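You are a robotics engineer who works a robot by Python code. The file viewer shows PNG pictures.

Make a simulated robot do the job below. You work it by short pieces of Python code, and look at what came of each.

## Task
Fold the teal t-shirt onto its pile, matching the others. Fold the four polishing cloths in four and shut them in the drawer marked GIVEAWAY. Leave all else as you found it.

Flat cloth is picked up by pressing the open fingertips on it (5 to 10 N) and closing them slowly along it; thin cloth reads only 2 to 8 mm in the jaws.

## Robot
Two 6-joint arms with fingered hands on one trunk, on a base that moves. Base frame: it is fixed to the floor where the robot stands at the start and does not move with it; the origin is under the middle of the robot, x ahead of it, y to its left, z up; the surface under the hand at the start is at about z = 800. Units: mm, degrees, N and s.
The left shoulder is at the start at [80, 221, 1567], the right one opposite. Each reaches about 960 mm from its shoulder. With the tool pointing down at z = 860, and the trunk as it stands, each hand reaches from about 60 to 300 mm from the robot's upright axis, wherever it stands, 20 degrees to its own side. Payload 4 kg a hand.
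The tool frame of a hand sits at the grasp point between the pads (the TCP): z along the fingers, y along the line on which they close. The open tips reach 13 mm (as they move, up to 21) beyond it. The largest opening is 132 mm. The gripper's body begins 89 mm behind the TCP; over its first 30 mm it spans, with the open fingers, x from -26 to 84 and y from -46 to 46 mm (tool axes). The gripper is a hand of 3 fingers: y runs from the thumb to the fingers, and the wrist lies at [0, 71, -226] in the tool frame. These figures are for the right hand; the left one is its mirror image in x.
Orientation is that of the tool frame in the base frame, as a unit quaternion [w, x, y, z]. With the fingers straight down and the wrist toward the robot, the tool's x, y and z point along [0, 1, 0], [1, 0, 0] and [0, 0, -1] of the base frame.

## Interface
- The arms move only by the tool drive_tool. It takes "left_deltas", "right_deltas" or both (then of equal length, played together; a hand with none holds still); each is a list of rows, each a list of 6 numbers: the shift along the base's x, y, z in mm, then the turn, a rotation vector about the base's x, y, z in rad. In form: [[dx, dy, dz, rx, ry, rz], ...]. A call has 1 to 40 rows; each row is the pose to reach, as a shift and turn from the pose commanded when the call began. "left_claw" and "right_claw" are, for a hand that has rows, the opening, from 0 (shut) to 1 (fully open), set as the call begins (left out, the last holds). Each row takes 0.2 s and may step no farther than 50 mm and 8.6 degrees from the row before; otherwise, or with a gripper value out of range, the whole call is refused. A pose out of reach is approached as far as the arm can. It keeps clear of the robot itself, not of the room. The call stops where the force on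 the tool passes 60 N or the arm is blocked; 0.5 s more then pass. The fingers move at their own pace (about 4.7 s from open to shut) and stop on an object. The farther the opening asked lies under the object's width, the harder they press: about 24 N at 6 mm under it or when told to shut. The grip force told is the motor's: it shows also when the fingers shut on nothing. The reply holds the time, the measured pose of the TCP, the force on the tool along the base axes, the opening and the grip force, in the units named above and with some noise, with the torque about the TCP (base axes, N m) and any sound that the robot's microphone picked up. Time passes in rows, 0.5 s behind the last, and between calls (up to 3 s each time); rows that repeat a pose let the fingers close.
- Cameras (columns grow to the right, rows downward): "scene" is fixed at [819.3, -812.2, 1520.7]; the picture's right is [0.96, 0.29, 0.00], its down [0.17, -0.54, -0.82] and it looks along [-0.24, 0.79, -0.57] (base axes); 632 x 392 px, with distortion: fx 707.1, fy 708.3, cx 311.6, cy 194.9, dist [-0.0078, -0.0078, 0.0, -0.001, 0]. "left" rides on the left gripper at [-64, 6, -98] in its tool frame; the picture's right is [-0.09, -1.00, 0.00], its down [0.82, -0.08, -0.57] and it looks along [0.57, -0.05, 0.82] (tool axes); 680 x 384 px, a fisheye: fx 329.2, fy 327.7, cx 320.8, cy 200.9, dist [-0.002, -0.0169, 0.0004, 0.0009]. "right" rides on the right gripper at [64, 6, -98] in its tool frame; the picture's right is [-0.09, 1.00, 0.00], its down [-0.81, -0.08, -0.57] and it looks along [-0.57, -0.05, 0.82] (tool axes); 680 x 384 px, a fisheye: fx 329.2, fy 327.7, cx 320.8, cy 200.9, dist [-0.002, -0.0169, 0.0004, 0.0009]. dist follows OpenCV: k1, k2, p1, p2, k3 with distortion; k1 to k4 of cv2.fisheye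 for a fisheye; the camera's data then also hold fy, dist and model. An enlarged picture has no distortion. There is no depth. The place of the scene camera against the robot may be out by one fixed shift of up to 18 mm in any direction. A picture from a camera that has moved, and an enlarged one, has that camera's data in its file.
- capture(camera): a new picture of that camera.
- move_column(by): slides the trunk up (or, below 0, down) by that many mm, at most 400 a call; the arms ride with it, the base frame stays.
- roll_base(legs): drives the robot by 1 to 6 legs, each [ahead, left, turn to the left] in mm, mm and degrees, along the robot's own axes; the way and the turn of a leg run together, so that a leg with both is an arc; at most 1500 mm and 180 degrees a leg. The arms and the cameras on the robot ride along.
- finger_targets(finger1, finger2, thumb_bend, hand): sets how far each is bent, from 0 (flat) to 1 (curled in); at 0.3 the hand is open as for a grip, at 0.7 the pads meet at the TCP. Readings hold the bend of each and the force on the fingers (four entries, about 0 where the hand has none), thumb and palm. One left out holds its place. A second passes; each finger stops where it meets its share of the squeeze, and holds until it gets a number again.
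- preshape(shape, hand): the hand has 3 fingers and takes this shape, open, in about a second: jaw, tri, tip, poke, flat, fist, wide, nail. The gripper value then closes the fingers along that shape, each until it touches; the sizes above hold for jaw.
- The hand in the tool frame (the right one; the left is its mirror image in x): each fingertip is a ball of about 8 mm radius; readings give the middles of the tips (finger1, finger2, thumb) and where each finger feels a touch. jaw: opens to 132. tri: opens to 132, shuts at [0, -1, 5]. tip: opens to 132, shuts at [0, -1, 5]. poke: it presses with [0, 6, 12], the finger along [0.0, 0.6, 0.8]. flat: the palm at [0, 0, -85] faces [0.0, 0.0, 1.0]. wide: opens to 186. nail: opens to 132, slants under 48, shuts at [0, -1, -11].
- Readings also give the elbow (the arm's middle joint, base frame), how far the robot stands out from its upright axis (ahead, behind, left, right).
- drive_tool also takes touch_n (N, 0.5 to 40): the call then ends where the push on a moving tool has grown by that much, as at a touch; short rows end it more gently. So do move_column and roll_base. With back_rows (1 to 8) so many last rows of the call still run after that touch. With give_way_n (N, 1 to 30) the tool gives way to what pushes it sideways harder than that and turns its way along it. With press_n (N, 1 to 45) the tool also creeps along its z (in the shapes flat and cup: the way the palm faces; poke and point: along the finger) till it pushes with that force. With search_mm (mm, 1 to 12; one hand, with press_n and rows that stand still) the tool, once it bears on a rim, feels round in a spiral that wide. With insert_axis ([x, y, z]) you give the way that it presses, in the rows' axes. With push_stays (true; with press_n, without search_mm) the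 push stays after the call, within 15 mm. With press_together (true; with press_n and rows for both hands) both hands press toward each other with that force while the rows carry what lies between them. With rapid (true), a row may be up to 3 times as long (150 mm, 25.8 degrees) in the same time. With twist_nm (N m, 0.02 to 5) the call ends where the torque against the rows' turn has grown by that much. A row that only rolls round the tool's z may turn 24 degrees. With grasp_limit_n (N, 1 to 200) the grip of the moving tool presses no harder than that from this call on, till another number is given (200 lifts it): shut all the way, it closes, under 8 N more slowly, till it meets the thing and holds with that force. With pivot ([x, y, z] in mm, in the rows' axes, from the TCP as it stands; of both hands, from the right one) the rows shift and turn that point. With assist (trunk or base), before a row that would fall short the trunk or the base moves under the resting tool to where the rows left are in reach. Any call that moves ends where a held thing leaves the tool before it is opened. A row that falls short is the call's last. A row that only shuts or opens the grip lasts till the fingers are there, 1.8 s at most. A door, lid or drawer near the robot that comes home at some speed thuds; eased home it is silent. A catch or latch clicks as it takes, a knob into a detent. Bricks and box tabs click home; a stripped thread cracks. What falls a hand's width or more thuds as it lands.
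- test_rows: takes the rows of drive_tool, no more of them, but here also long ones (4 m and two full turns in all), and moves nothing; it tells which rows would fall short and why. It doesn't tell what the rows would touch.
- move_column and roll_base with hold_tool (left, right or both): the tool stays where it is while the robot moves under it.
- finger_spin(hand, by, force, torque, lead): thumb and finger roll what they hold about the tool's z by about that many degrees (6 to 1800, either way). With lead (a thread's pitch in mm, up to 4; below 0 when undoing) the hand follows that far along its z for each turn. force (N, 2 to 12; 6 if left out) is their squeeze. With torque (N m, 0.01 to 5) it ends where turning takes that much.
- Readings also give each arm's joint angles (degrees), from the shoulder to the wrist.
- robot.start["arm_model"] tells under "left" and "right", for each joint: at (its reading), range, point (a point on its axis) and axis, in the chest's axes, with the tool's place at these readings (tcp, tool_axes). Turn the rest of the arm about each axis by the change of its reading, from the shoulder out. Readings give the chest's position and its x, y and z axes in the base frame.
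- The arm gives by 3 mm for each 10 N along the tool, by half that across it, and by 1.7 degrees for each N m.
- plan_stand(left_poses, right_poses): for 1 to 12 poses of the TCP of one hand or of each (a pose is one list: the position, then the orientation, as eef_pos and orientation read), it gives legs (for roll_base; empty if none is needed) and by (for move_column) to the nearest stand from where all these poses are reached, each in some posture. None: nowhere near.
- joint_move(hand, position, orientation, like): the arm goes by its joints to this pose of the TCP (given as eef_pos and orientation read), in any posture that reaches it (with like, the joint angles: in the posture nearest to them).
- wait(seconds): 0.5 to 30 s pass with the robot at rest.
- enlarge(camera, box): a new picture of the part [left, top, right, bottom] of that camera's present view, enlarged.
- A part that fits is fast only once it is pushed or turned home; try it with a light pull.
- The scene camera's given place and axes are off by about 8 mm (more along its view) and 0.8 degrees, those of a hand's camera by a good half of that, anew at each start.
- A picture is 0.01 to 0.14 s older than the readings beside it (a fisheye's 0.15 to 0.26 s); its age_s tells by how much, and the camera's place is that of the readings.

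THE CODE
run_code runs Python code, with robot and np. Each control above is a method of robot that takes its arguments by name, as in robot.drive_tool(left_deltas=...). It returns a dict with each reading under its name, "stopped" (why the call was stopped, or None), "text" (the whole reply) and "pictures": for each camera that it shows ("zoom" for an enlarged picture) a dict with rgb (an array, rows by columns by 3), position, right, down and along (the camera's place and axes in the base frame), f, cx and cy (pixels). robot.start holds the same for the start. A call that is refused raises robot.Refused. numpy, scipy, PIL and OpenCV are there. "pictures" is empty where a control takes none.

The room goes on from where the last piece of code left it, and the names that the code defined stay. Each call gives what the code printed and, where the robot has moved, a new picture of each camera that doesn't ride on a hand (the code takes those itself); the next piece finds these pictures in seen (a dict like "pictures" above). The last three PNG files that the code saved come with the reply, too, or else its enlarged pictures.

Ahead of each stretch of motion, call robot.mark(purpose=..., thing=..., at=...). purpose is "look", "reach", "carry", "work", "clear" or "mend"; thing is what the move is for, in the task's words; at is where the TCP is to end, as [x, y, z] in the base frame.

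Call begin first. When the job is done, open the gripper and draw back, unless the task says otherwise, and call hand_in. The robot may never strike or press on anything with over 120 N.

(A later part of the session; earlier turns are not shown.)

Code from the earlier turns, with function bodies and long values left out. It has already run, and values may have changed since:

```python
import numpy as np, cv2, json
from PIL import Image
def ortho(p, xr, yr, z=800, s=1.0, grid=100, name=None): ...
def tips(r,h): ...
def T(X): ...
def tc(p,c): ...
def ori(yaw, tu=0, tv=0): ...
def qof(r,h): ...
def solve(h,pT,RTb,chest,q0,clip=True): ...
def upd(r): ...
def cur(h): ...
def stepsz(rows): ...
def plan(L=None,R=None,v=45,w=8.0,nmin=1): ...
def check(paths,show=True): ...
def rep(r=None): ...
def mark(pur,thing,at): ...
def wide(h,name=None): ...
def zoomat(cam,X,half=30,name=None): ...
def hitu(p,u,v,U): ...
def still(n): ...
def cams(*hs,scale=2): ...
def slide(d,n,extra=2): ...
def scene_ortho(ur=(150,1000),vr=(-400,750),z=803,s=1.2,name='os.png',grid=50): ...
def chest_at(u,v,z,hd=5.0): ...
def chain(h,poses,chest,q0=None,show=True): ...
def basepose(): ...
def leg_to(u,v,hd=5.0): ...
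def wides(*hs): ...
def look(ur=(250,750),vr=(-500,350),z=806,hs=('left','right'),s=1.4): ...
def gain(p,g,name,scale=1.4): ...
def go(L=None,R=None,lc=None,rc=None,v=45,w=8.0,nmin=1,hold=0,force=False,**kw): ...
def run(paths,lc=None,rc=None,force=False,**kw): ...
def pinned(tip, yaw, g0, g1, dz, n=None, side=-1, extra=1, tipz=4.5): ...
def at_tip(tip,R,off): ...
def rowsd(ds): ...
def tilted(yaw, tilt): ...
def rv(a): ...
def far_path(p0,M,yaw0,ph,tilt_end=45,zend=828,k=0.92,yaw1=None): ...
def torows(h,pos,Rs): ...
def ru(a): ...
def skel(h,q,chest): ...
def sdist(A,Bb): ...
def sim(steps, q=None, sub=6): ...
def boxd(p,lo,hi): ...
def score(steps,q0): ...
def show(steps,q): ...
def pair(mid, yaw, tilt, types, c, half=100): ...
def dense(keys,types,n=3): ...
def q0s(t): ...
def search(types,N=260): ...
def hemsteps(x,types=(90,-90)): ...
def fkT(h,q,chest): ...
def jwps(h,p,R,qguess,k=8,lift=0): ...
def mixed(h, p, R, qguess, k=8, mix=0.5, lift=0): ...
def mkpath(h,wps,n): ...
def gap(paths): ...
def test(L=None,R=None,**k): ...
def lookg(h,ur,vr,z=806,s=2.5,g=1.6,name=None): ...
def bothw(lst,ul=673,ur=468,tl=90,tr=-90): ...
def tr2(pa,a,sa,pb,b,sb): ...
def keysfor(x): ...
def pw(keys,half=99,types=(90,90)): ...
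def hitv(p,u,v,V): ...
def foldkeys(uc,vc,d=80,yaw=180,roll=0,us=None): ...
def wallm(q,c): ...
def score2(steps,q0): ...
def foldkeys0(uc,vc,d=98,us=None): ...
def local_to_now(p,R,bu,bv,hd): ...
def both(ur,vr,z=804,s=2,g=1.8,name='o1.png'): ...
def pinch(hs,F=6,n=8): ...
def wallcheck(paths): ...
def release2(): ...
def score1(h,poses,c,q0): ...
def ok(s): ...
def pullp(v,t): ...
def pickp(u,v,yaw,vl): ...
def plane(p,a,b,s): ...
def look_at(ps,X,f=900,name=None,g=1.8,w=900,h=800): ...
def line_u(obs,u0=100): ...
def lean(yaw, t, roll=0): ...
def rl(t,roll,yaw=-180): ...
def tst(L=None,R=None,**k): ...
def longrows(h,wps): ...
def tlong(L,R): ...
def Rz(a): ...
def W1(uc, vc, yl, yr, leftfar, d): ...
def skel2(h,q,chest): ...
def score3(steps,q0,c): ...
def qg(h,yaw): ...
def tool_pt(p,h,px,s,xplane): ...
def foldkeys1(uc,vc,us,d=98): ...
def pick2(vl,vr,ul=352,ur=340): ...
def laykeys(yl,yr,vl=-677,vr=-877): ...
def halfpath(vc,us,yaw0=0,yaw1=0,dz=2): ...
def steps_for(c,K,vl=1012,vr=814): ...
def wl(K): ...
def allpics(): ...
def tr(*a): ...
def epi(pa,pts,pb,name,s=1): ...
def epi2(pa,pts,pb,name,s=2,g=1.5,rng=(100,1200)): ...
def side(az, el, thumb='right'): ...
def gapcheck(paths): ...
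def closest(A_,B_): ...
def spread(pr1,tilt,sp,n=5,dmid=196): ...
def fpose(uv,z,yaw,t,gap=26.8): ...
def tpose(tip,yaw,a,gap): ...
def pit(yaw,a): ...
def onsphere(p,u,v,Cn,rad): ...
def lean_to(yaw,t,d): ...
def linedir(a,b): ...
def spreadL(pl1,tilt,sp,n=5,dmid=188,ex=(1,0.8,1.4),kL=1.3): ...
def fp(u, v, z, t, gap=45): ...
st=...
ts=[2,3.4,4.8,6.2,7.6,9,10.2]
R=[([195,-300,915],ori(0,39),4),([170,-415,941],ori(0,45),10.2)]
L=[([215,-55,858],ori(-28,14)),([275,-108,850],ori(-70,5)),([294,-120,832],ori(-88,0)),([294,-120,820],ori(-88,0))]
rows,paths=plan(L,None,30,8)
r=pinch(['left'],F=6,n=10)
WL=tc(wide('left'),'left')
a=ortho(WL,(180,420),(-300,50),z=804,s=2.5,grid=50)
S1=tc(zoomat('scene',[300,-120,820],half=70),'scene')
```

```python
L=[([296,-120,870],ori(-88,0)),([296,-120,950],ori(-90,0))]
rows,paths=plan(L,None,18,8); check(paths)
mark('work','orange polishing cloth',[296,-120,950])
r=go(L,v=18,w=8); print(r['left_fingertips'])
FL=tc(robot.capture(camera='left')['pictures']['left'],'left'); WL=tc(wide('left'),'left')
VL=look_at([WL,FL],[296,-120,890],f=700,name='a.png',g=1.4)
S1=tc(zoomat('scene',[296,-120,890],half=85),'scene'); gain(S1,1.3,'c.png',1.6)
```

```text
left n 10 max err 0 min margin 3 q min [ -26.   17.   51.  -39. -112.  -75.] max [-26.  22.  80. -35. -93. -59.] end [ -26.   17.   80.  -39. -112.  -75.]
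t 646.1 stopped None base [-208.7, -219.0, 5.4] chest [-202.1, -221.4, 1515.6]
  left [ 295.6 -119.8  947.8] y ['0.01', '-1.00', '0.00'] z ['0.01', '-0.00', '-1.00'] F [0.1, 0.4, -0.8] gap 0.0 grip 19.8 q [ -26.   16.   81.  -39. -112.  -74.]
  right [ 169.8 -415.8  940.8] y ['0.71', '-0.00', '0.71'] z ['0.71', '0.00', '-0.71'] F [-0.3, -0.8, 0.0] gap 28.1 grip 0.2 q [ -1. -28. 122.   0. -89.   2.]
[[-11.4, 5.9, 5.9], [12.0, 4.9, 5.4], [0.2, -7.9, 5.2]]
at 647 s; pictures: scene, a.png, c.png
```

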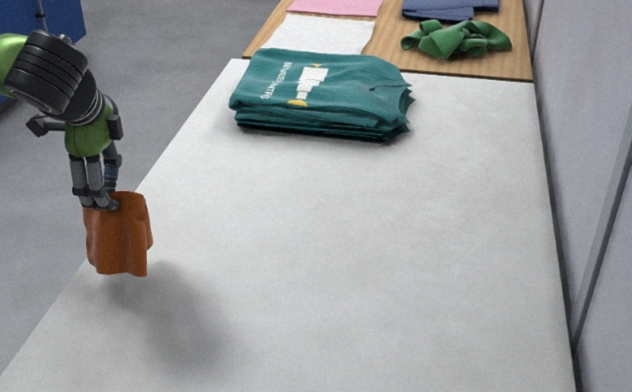

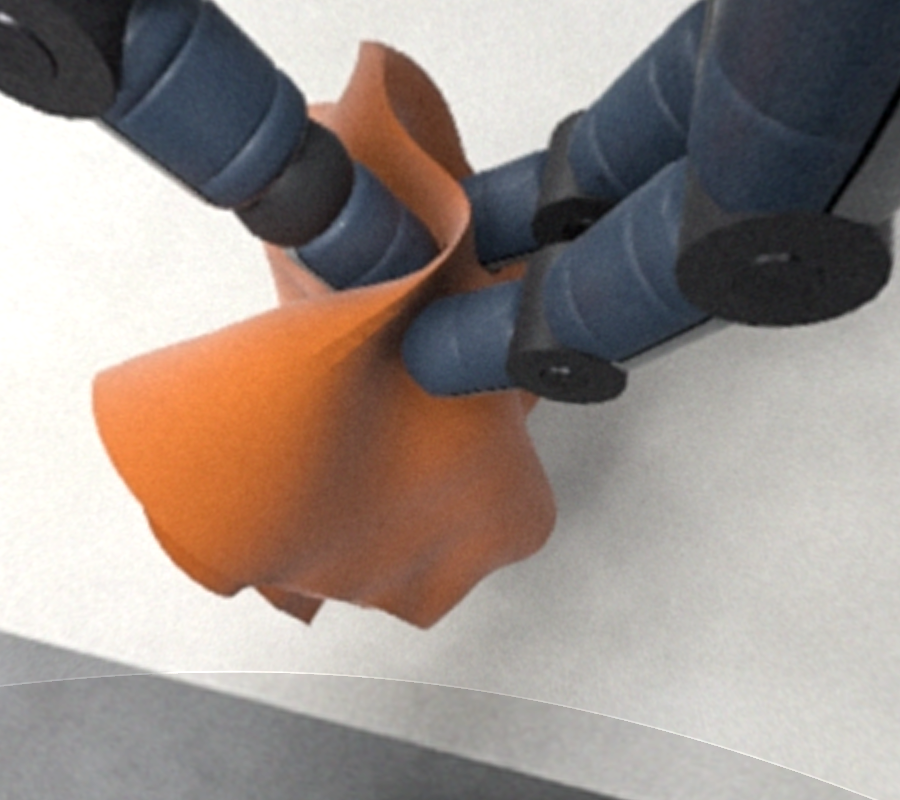

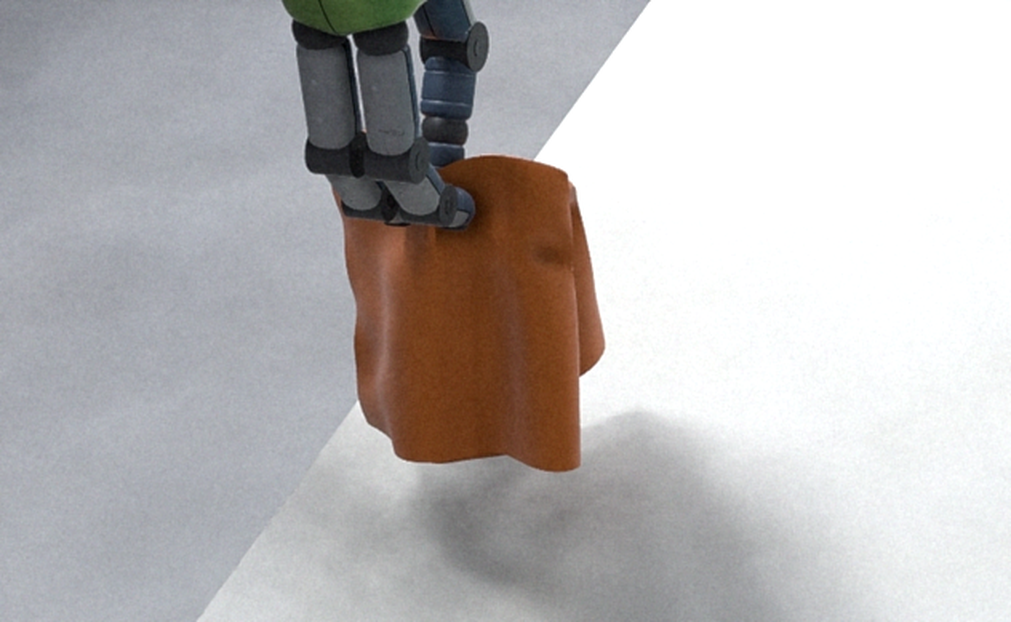

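```python
L=[([275,-140,950],rl(5,0,-135)),([245,-162,950],rl(10,0,-180))]
rows,paths=plan(L,None,25,6); check(paths); print(gapcheck(paths))
mark('carry','orange polishing cloth',[117,-677,702])
r=go(L,v=25,w=6); print(r['left_fingertips'])
FL=tc(robot.capture(camera='left')['pictures']['left'],'left'); WL=tc(wide('left'),'left')
VL=look_at([WL,FL],[245,-162,890],f=700,name='a.png',g=1.4)
S1=tc(zoomat('scene',[255,-162,890],half=75),'scene'); gain(S1,1.3,'c.png',1.6)
```

```text
left n 17 max err 0 min margin 4 q min [ -33.   -7.   81.  -42. -111. -141.] max [-26.  16. 107. -29. -58. -76.] end [ -33.   -7.  107.  -29.  -58. -141.]
148.5831782861333
t 650.9 stopped None base [-208.7, -219.0, 5.4] chest [-203.0, -221.2, 1515.6]
  left [ 245.  -161.5  950.1] y ['-0.98', '-0.00', '-0.17'] z ['0.17', '0.01', '-0.98'] F [0.1, 0.3, 0.3] gap 0.0 grip 20.2 q [ -34.   -7.  107.  -30.  -58. -141.]
  right [ 169.6 -415.6  940.9] y ['0.71', '-0.00', '0.71'] z ['0.71', '0.00', '-0.71'] F [-0.5, -0.4, -0.2] gap 28.1 grip 0.1 q [ -1. -28. 122.   0. -89.   2.]
[[-11.4, 5.9, 5.9], [12.0, 4.9, 5.4], [0.1, -8.1, 2.9]]
at 651 s; pictures: scene, a.png, c.png
```

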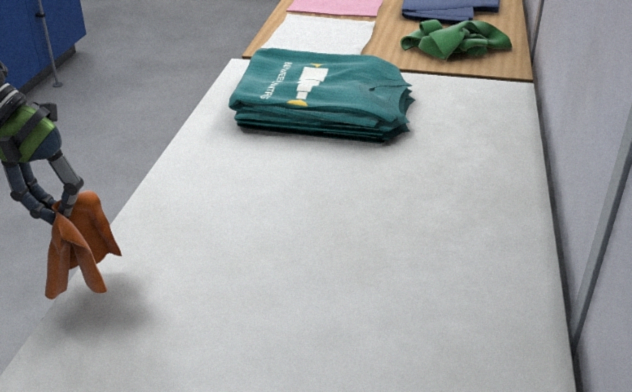

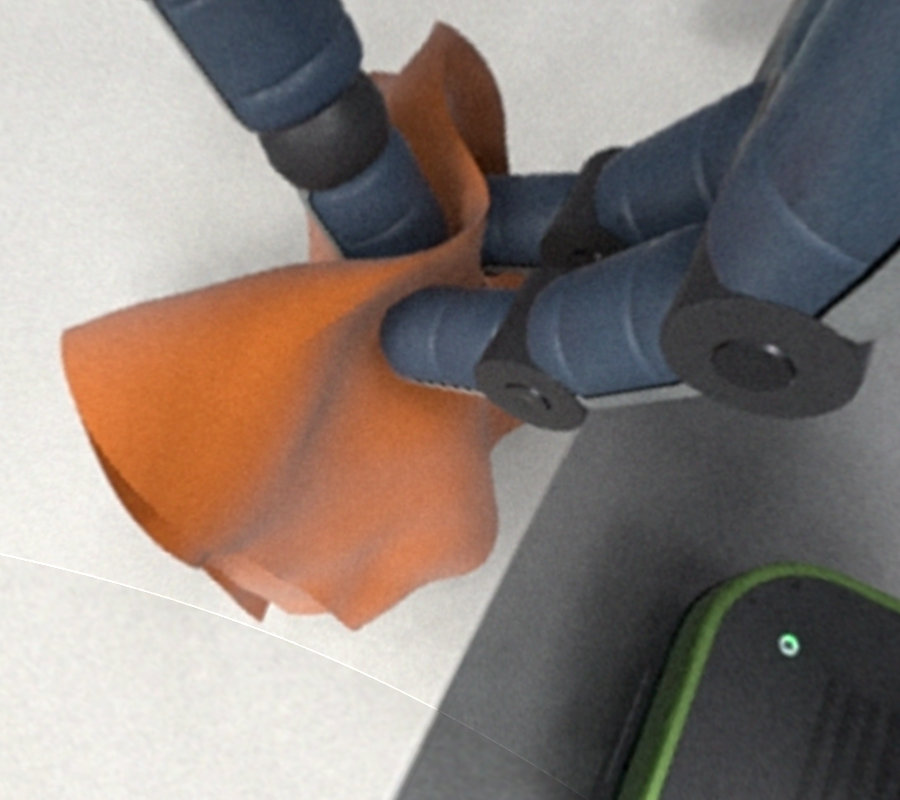

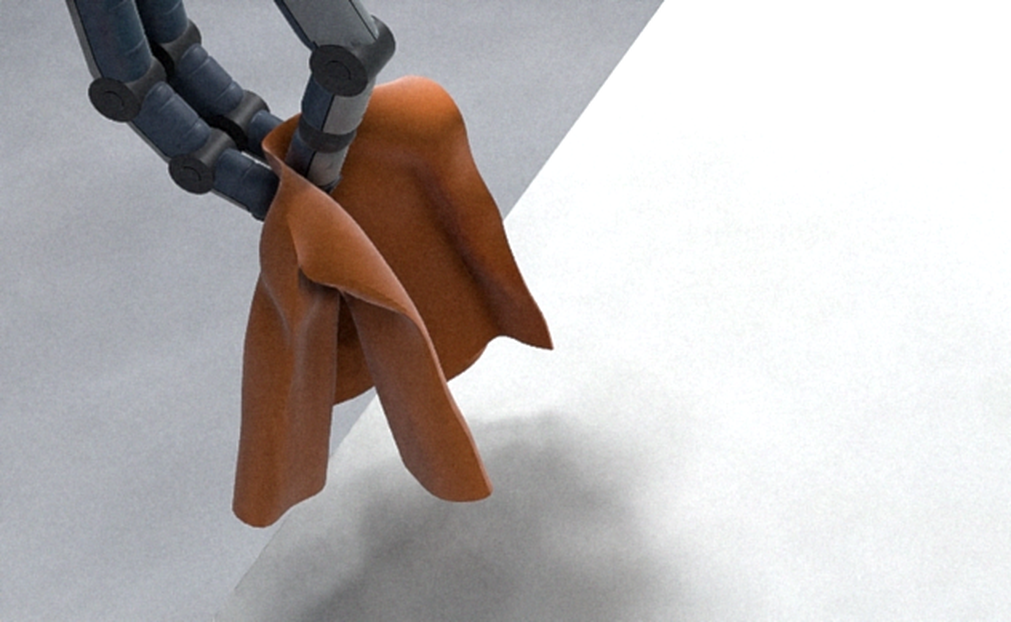

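```python
leg=leg_to(-225,-715,5); print(leg)
r=upd(robot.roll_base(legs=[leg])); rep(r); print(basepose(), r['left_fingertips'])
```

```text
[0.1951644659154203, -515.0276295058878, -0.40000000000000036]
t 654.2 stopped None base [-158.6, -729.9, 4.8] chest [-154.6, -738.2, 1515.6]
  left [ 248.5 -682.9  950.1] y ['-0.98', '0.01', '-0.17'] z ['0.17', '0.00', '-0.98'] F [-0.5, -0.3, 0.4] gap 0.0 grip 20.0 q [ -33.   -7.  107.  -29.  -58. -141.]
  right [ 170.6 -936.3  940.5] y ['0.71', '-0.01', '0.70'] z ['0.70', '-0.00', '-0.71'] F [-0.7, -0.8, -0.6] gap 28.1 grip 0.2 q [ -2. -28. 122.  -0. -89.   2.]
(array([-221.6, -713.3]), 4.8) [[-11.4, 5.9, 5.9], [12.0, 4.9, 5.4], [0.1, -8.1, 2.9]]
at 654 s; pictures: scene
```

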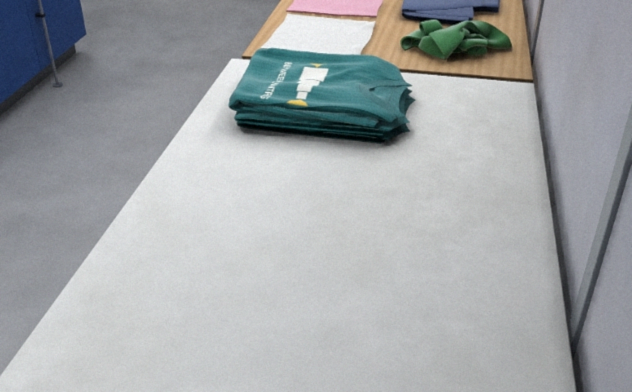

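```python
FL=tc(robot.capture(camera='left')['pictures']['left'],'left'); WL=tc(wide('left'),'left')
FR=tc(robot.capture(camera='right')['pictures']['right'],'right'); WR=tc(wide('right'),'right')
a=ortho(WL,(-120,320),(-1020,-540),z=680,s=1.5,grid=50); b=ortho(WR,(-120,320),(-1020,-540),z=680,s=1.5,grid=50)
Image.fromarray(np.clip(np.hstack([a,b])*1.6,0,255).astype(np.uint8)).save('a.png')
gain(WR,1.4,'b.png',1.3)
```

```text
at 655 s; pictures: a.png, b.png
```

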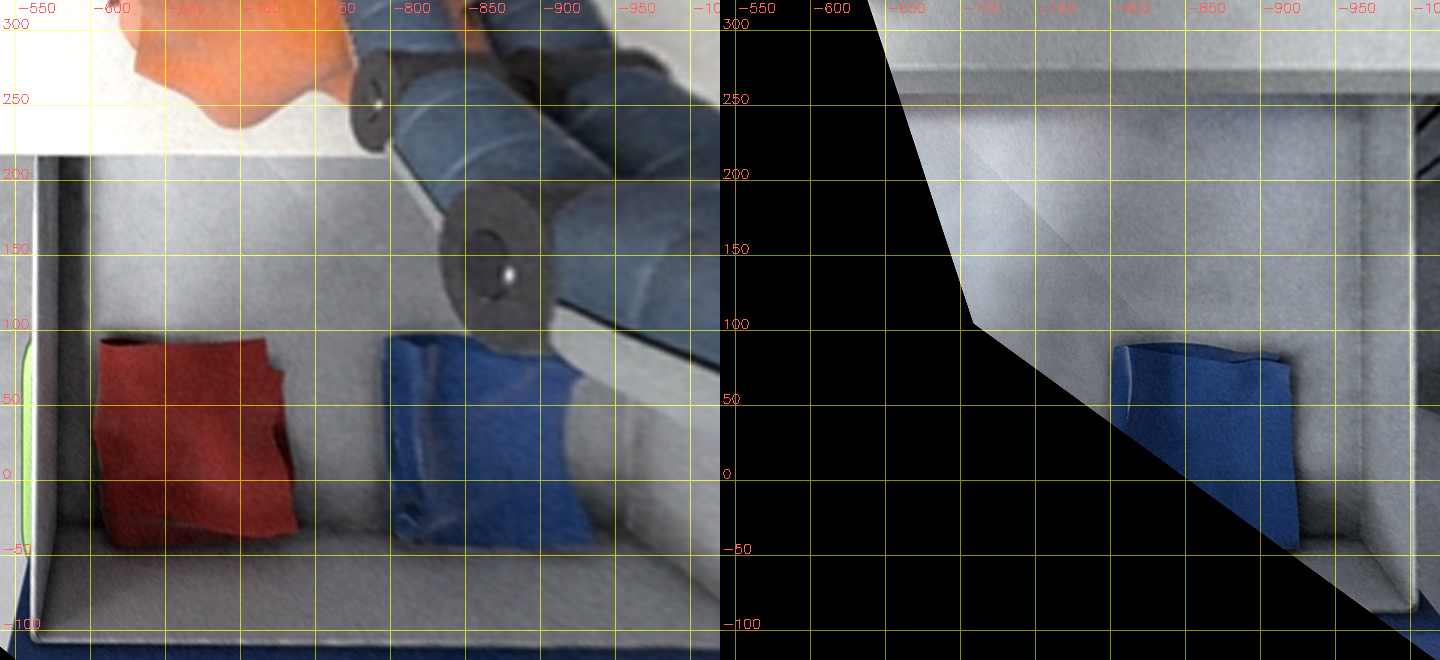

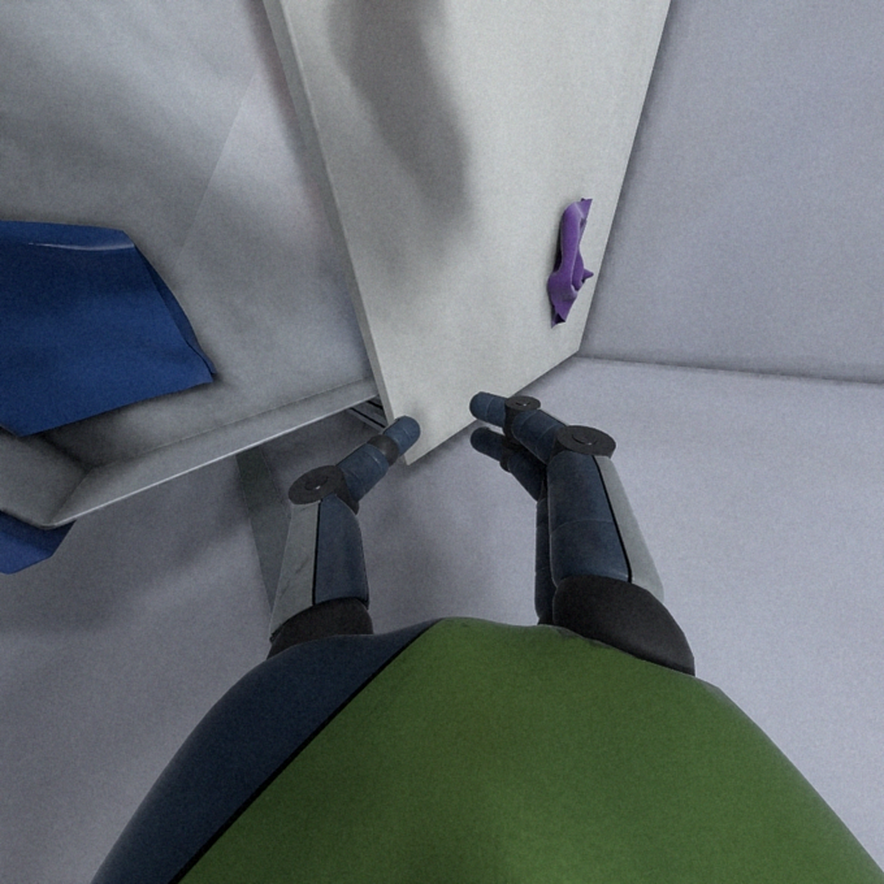

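```python
p0=np.array([245,-161.5,950.1])
print(tr((VL,262,620),(S1,553/1.6,348/1.6))-p0)
print(tr((VL,64,332),(S1,440/1.6,85/1.6))-p0)
for pt in [(490,497),(262,527),(325,490)]:
    for dv in (-35,-55): print(pt,dv,(hitv(S1,pt[0]/1.6,pt[1]/1.6,p0[1]+dv)-p0).round())
vv=-680
Lp=[([165,vv,940],rl(16,-3)),([155,vv,865],rl(22,-8)),([192,vv,805],rl(25,-10))]
Lq=[([186,vv,780],rl(27,-10)),([168,vv,752],rl(30,-8)),([143,vv,722],rl(33,-4)),([119,vv,702],rl(35,0))]
rows,paths=plan(Lp+Lq,None,20,6); check(paths); print(gapcheck(paths))
```

```text
[281.8 -95.1 821.3] [6.4 6.4]
[  36.8   66.4 -128.8]
[ 280.7 -119.5  959.7] [0.3 0.3]
[35.7 42.   9.6]
(490, 497) -35 [  69.  -35. -103.]
(490, 497) -55 [ 82. -55. -84.]
(262, 527) -35 [ -21.  -35. -133.]
(262, 527) -55 [  -6.  -55. -112.]
(325, 490) -35 [   7.  -35. -111.]
(325, 490) -55 [ 22. -55. -91.]
left n 25 max err 0 min margin 32 q min [ -68.  -23.   41. -101.  -65. -140.] max [-34.  -3. 115. -30. -33. -39.] end [-68.  -3.  41. -98. -65. -39.]
125.29705345199241
at 655 s; pictures: none, as the robot has not moved
```

```python
vv=-688
Lp=[([160,vv,940],rl(14,-2)),([148,vv,868],rl(20,-5)),([168,vv,822],rl(24,-6)),([192,vv,806],rl(25,-6))]
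r=go(Lp,v=24,w=6); print(r['left_fingertips'])
FL=tc(robot.capture(camera='left')['pictures']['left'],'left'); WL=tc(wide('left'),'left')
VL=look_at([WL,FL],[205,vv,745],f=700,name='a.png',g=1.6)
FR=tc(robot.capture(camera='right')['pictures']['right'],'right'); WR=tc(wide('right'),'right')
gain(WR,1.4,'b.png',1.3)
```

```text
t 658.6 stopped None base [-152.0, -730.5, 5.2] chest [-155.4, -732.8, 1515.6]
  left [ 191.  -685.1  805.8] y ['-0.91', '-0.05', '-0.42'] z ['0.42', '-0.09', '-0.90'] F [-0.3, -0.1, 0.9] gap 0.0 grip 20.1 q [-45. -15.  83. -77. -39. -78.]
  right [ 170.4 -933.5  941. ] y ['0.71', '-0.01', '0.70'] z ['0.70', '-0.01', '-0.71'] F [-0.5, -1.0, -0.1] gap 28.1 grip 0.1 q [ -1. -28. 122.   0. -89.   2.]
[[-11.4, 5.9, 5.9], [12.0, 4.9, 5.4], [0.1, -8.1, 2.9]]
at 659 s; pictures: scene, a.png, b.png
```

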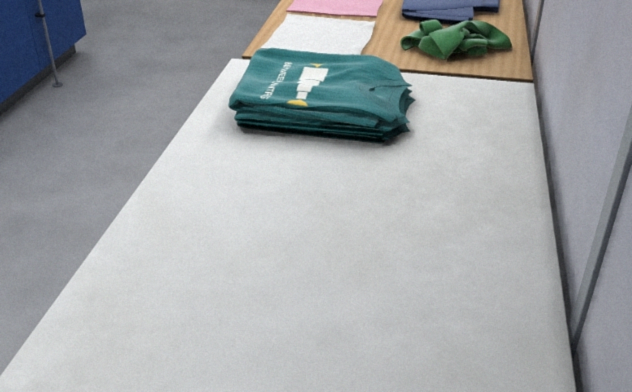

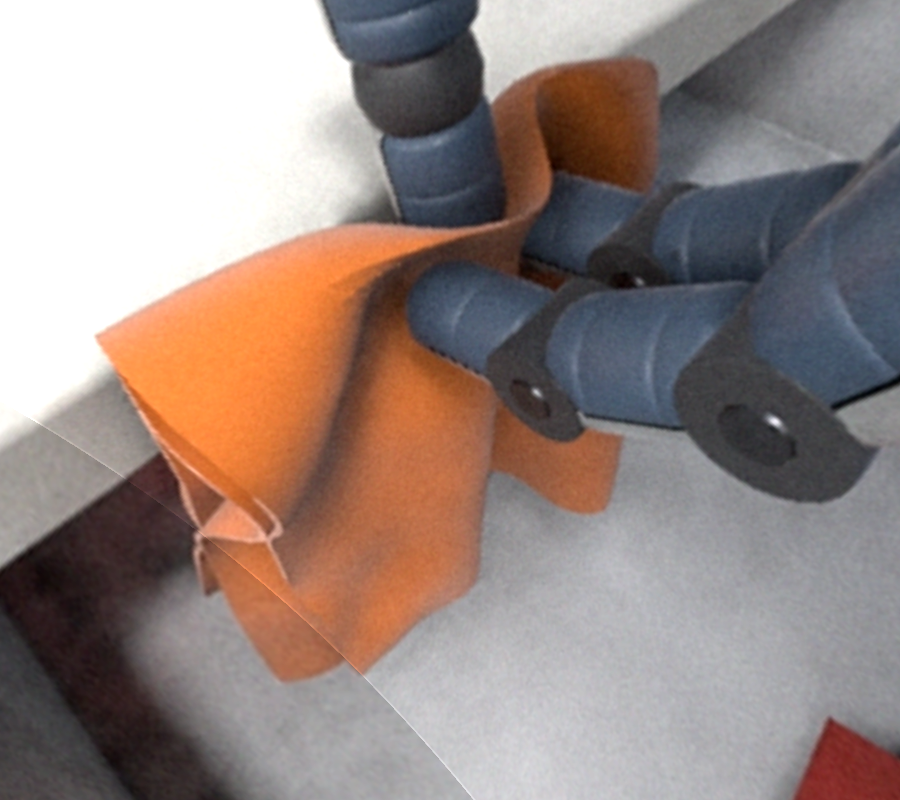

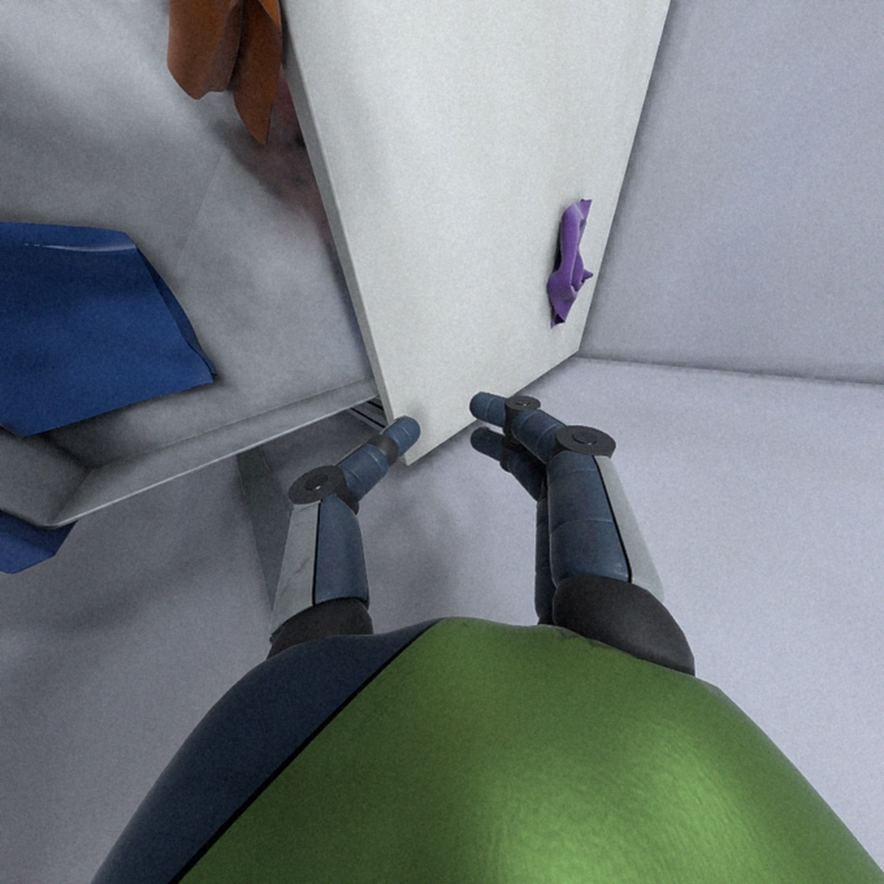

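```python
vv=-686
Lq=[([188,vv,788],rl(27,-6)),([167,vv,764],rl(30,-5)),([144,vv,734],rl(33,-3)),([128,vv,712],rl(35,-1)),([119,vv,702],rl(35,0))]
r=go(Lq,v=14,w=6,touch_n=6); print(r['left_fingertips'])
FL=tc(robot.capture(camera='left')['pictures']['left'],'left'); WL=tc(wide('left'),'left')
VL=look_at([WL,FL],[170,vv,680],f=500,name='a.png',g=1.8)
FR=tc(robot.capture(camera='right')['pictures']['right'],'right'); WR=tc(wide('right'),'right')
gain(WR,1.4,'b.png',1.3)
```

```text
t 665.3 stopped None base [-152.0, -730.5, 5.2] chest [-155.5, -733.0, 1515.6]
  left [ 119.5 -687.5  701.6] y ['-0.82', '0.00', '-0.57'] z ['0.57', '-0.00', '-0.82'] F [-0.1, -0.1, 2.0] gap 0.0 grip 20.2 q [-70.  -2.  40. -97. -66. -39.]
  right [ 170.3 -933.6  941. ] y ['0.71', '-0.01', '0.70'] z ['0.70', '-0.01', '-0.71'] F [-0.8, -0.8, -0.1] gap 28.1 grip 0.1 q [ -1. -28. 122.   0. -89.   2.]
[[-11.4, 5.9, 5.9], [12.0, 4.9, 5.4], [0.1, -8.1, 2.9]]
at 665 s; pictures: scene, a.png, b.png
```

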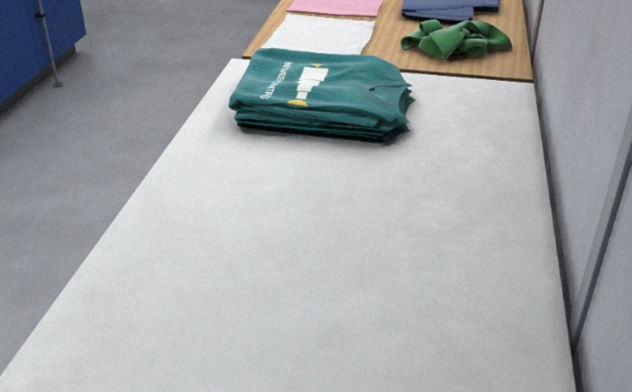

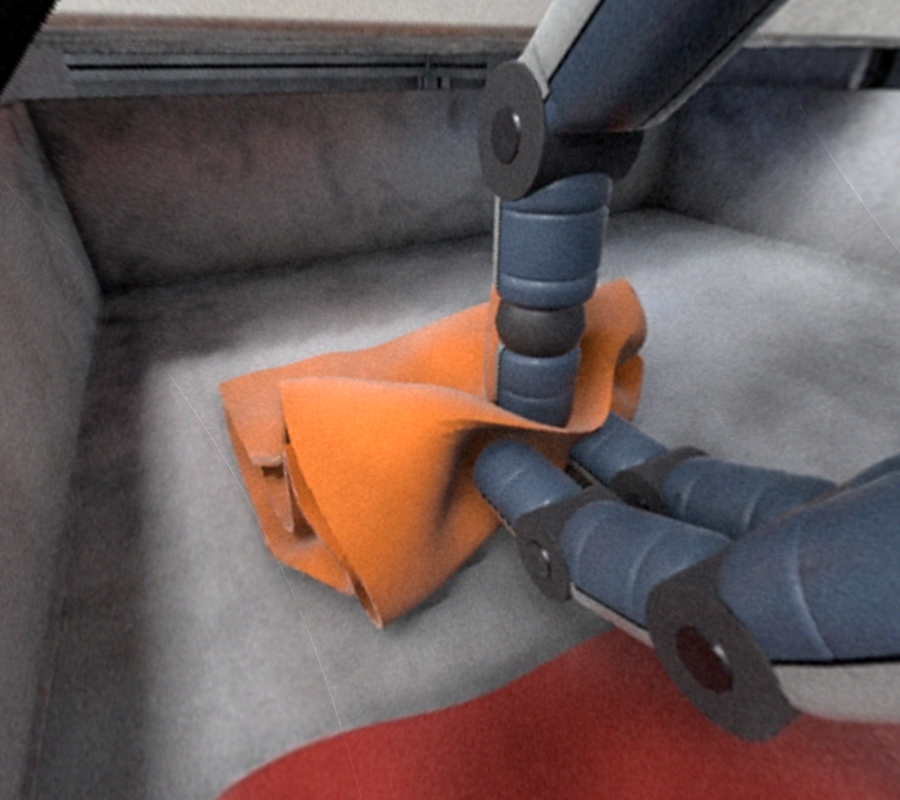

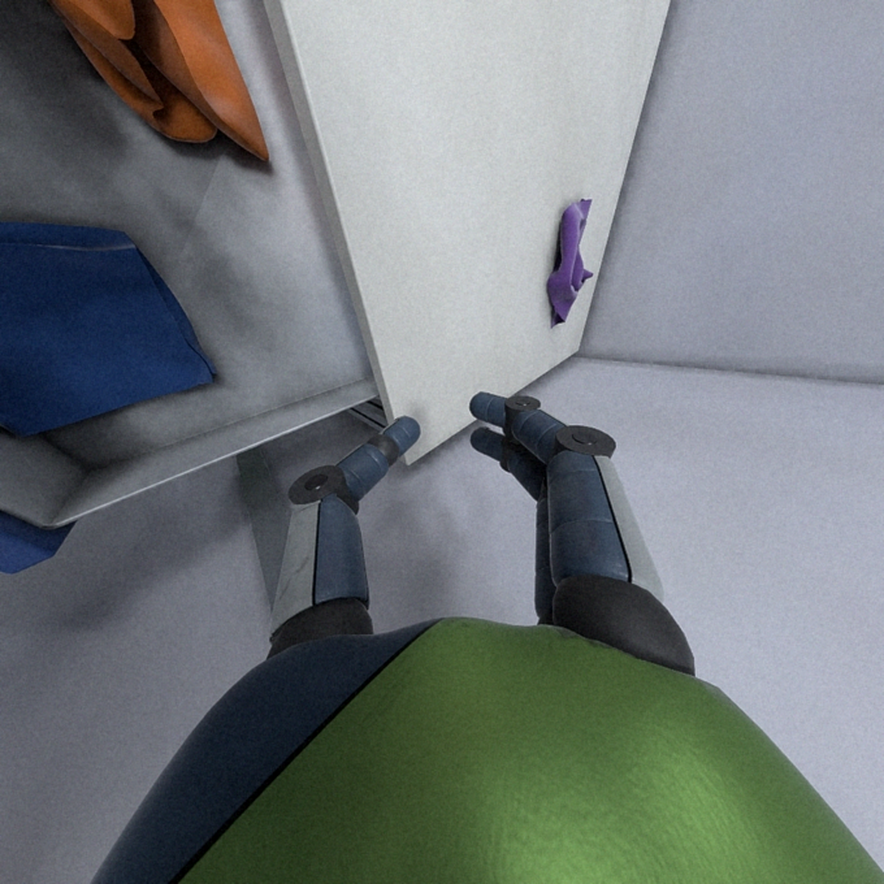

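```python
VL=look_at([WL,FL],[160,-650,685],f=1000,name='a.png',g=1.7,w=1000,h=800)
VR=look_at([WR],[175,-735,690],f=1500,name='b.png',g=2.0,w=1000,h=800)
a=ortho(WL,(60,300),(-820,-560),z=674,s=2.5,grid=50); b=ortho(WR,(60,300),(-820,-560),z=674,s=2.5,grid=50)
Image.fromarray(np.clip(np.hstack([a,b])*1.8,0,255).astype(np.uint8)).save('c.png')
```

```text
at 665 s; pictures: a.png, b.png, c.png
```

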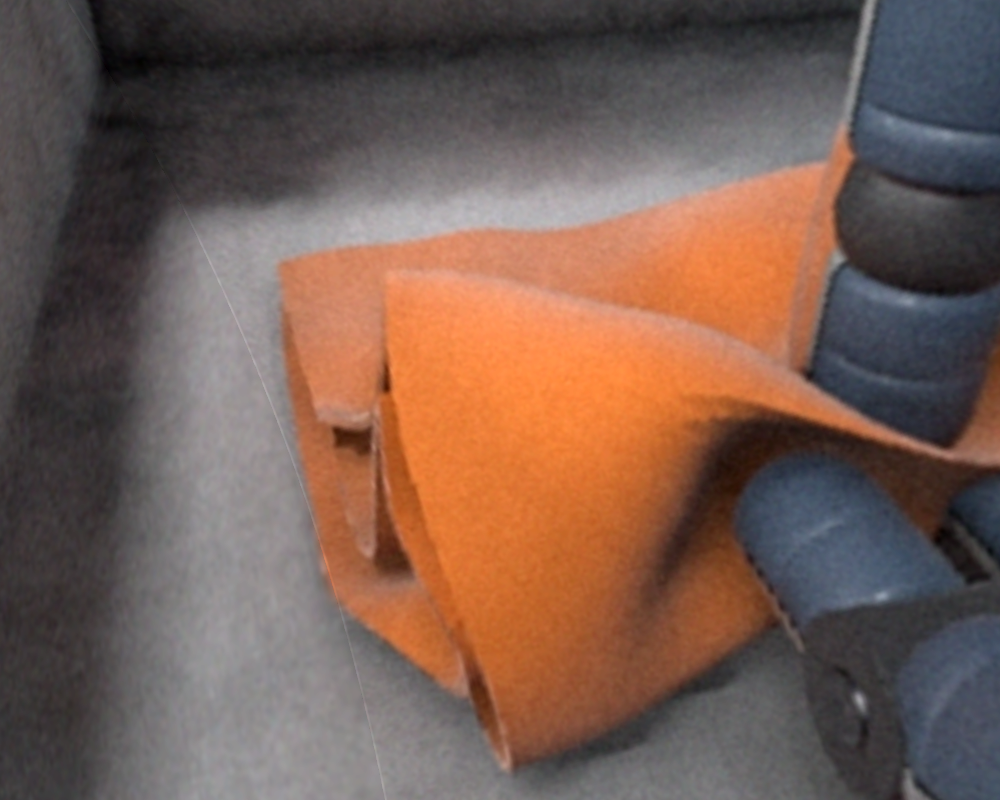

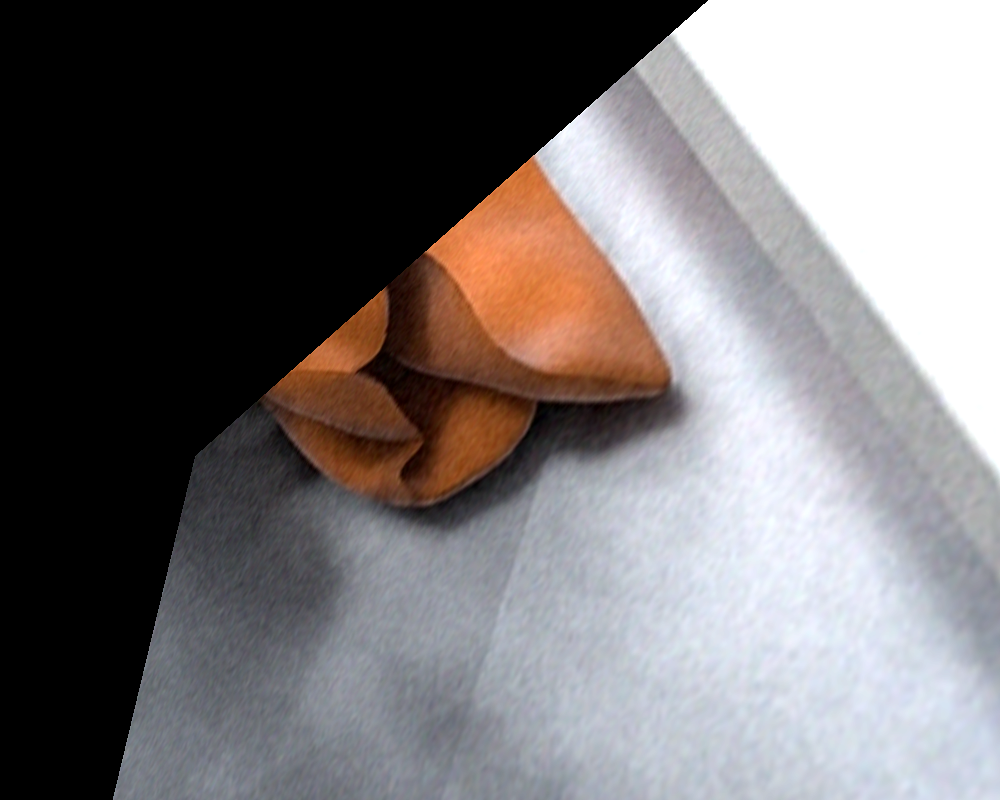

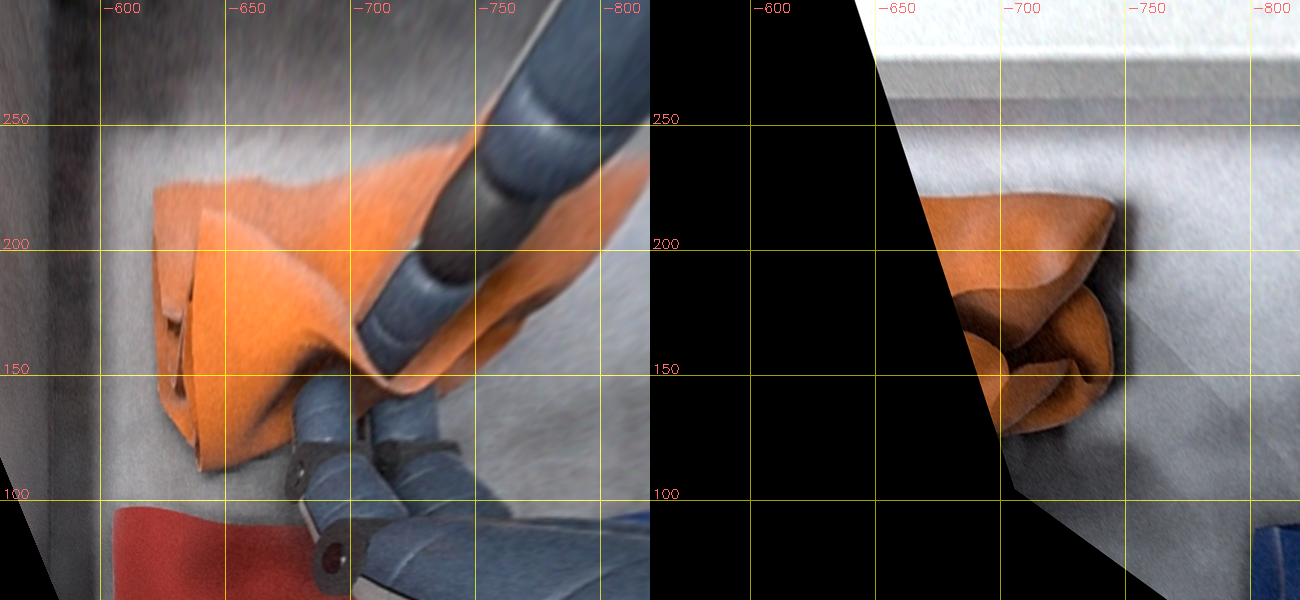

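```python
vv=-687
r=go([([104,vv,706],rl(33,0))],v=8,w=6)
mark('clear','orange polishing cloth',[95,vv,800])
Lr=[([103,vv,707],rl(27,0),2.5),([96,vv,711],rl(15,0),5),([78,vv,713],rl(8,0),7),([58,vv,716],rl(6,0),9),([56,vv,745],rl(10,0),11),([95,vv,810],rl(16,0),14)]
rows,paths=plan(Lr,None,25,6,nmin=14); check(paths); print(gapcheck(paths))
r=go(Lr,lc=0.22,v=25,w=6,nmin=14)
FL=tc(robot.capture(camera='left')['pictures']['left'],'left'); WL=tc(wide('left'),'left')
FR=tc(robot.capture(camera='right')['pictures']['right'],'right'); WR=tc(wide('right'),'right')
VL=look_at([WL,FL],[160,vv,680],f=1000,name='a.png',g=1.7,w=1000,h=800)
VR=look_at([WR],[160,-725,680],f=1300,name='b.png',g=2.0,w=1000,h=800)
a=ortho(WL,(40,300),(-820,-560),z=678,s=2.5,grid=50); b=ortho(WR,(40,300),(-820,-560),z=678,s=2.5,grid=50)
Image.fromarray(np.clip(np.hstack([a,b])*1.8,0,255).astype(np.uint8)).save('c.png')
```

```text
t 666.5 stopped None base [-152.0, -730.5, 5.2] chest [-155.6, -732.9, 1515.6]
  left [ 103.9 -686.9  706.5] y ['-0.84', '0.00', '-0.55'] z ['0.55', '0.00', '-0.84'] F [0.5, -0.5, 1.6] gap 0.0 grip 20.2 q [-72.  -5.  47. -92. -66. -44.]
  right [ 170.3 -933.6  941.1] y ['0.71', '-0.01', '0.70'] z ['0.70', '-0.01', '-0.71'] F [-0.6, -0.9, 0.0] gap 28.1 grip 0.1 q [ -1. -28. 122.   0. -89.   2.]
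left n 16 max err 0 min margin 36 q min [-71. -20.  48. -92. -64. -90.] max [-58.  -6.  92. -57. -46. -45.] end [-61. -20.  92. -61. -56. -90.]
124.92031159148988
t 670.3 stopped None base [-152.0, -730.5, 5.2] chest [-155.7, -732.6, 1515.6]
  left [  94.6 -686.3  809.6] y ['-0.96', '-0.00', '-0.27'] z ['0.27', '-0.00', '-0.96'] F [-0.6, -0.3, 0.3] gap 29.4 grip 0.1 q [-61. -20.  92. -61. -56. -89.]
  right [ 170.2 -933.4  941.1] y ['0.71', '-0.01', '0.70'] z ['0.70', '-0.01', '-0.71'] F [-0.6, -0.7, -0.1] gap 28.1 grip 0.0 q [ -1. -28. 122.   0. -89.   2.]
at 670 s; pictures: scene, a.png, b.png, c.png
```

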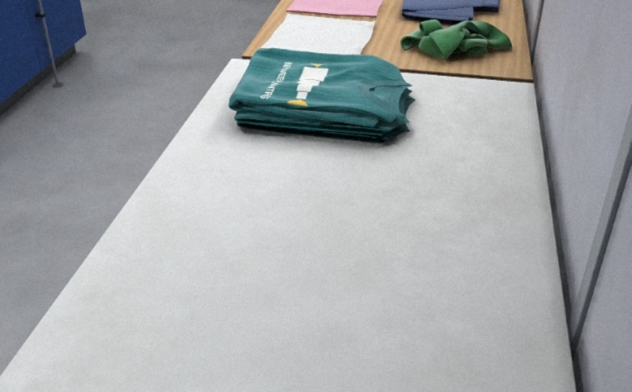

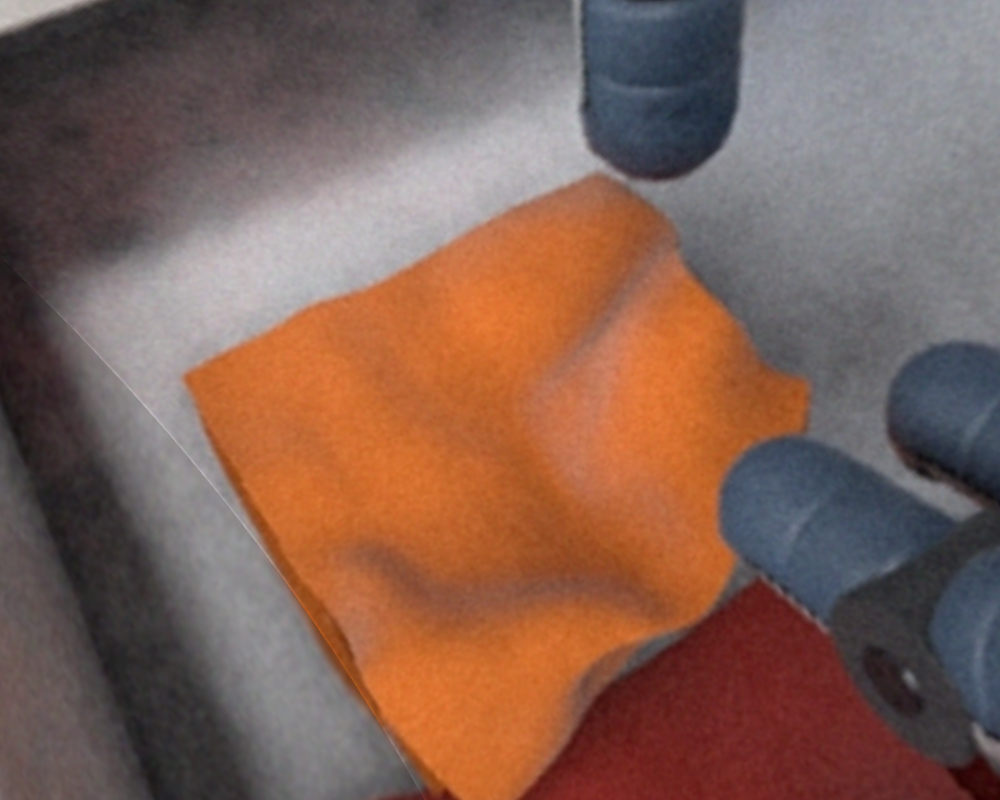

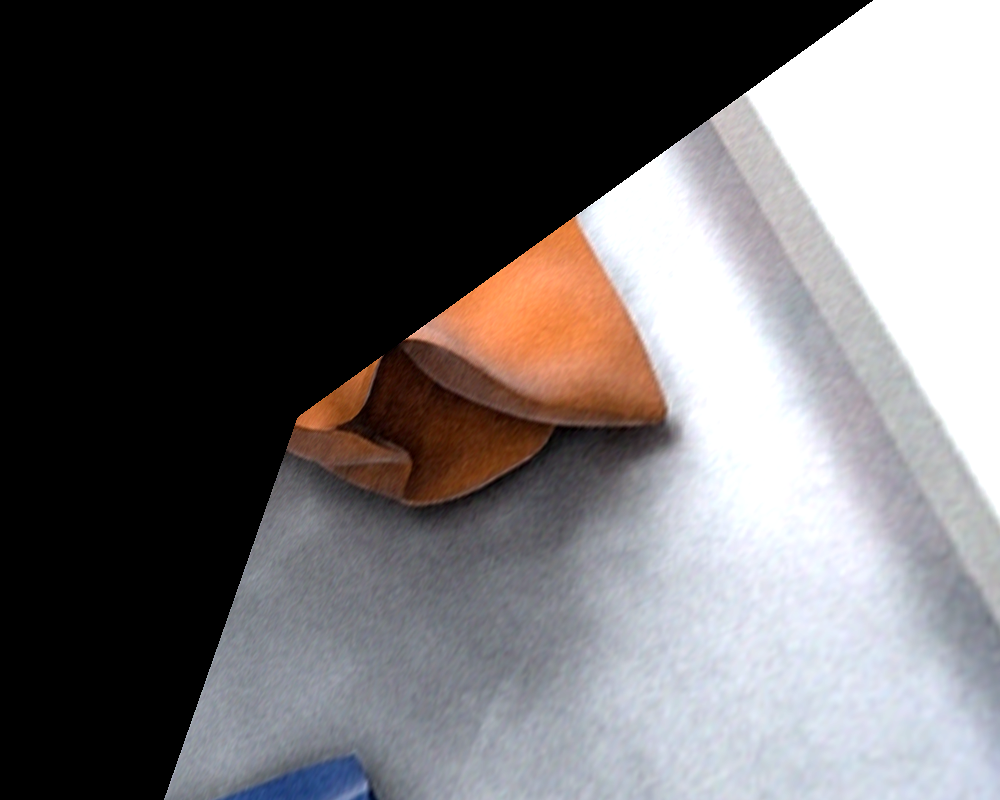

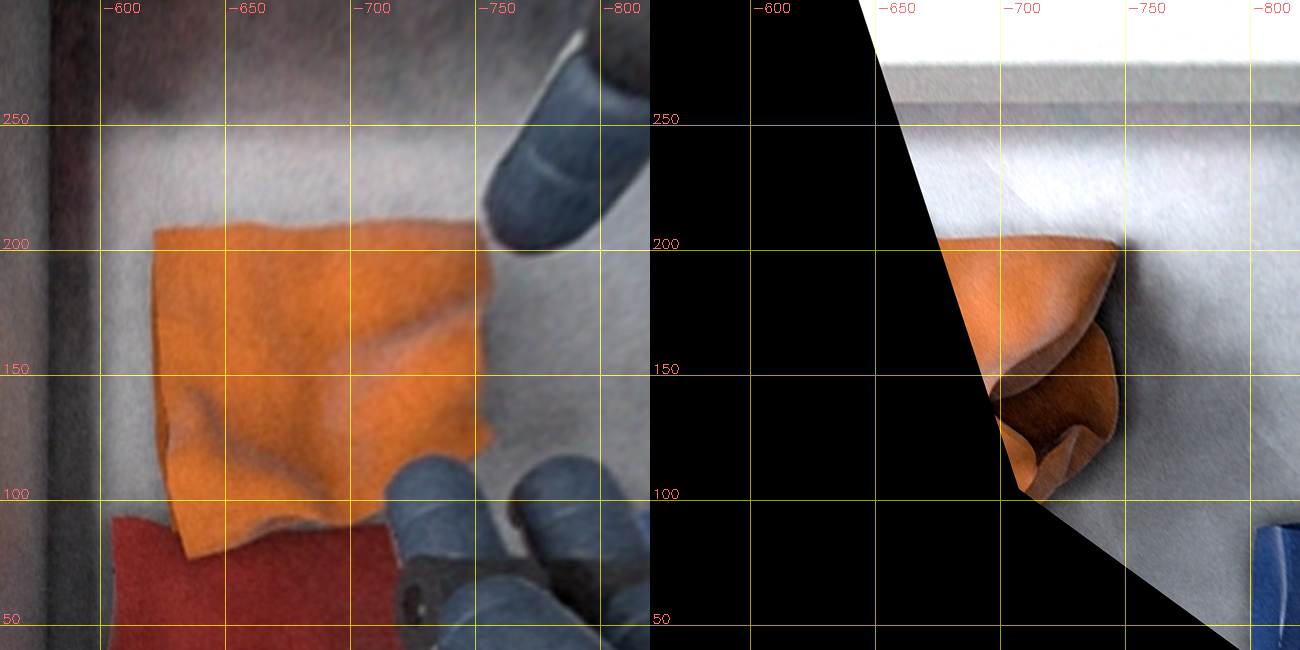

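```python
L=[([110,-705,815],ori(-120,16)),([120,-735,810],ori(-60,20)),([125,-755,795],ori(0,25))]
rows,paths=plan(L,None,30,8.3); check(paths); print(gapcheck(paths))
mark('mend','orange polishing cloth',[125,-755,795])
r=go(L,v=30,w=8.3)
FL2=tc(robot.capture(camera='left')['pictures']['left'],'left'); WL2=tc(wide('left'),'left')
VL2=look_at([WL2,FL2],[145,-715,685],f=1000,name='a.png',g=1.7,w=1000,h=800)
a=ortho(WL2,(40,300),(-820,-560),z=678,s=2.5,grid=50)
Image.fromarray(np.clip(a*1.8,0,255).astype(np.uint8)).save('c.png')
```

```text
left n 24 max err 0 min margin 8 q min [ -62.  -20.   77.  -60. -107.  -88.] max [-48.   1.  91.  11. -58.  46.] end [-48.  -2.  79.  11. -88.  46.]
-2.6163360265567235
t 675.5 stopped None base [-152.0, -730.5, 5.2] chest [-155.3, -733.0, 1515.6]
  left [ 125.5 -754.9  795.4] y ['0.91', '-0.00', '0.42'] z ['0.42', '0.00', '-0.91'] F [-0.3, -0.1, 1.4] gap 29.4 grip 0.0 q [-48.  -2.  80.  11. -88.  47.]
  right [ 170.5 -933.7  940.9] y ['0.71', '-0.01', '0.70'] z ['0.70', '-0.01', '-0.71'] F [-0.8, -0.7, -0.4] gap 28.1 grip 0.0 q [ -1. -28. 122.   0. -89.   2.]
at 676 s; pictures: scene, a.png, c.png
```

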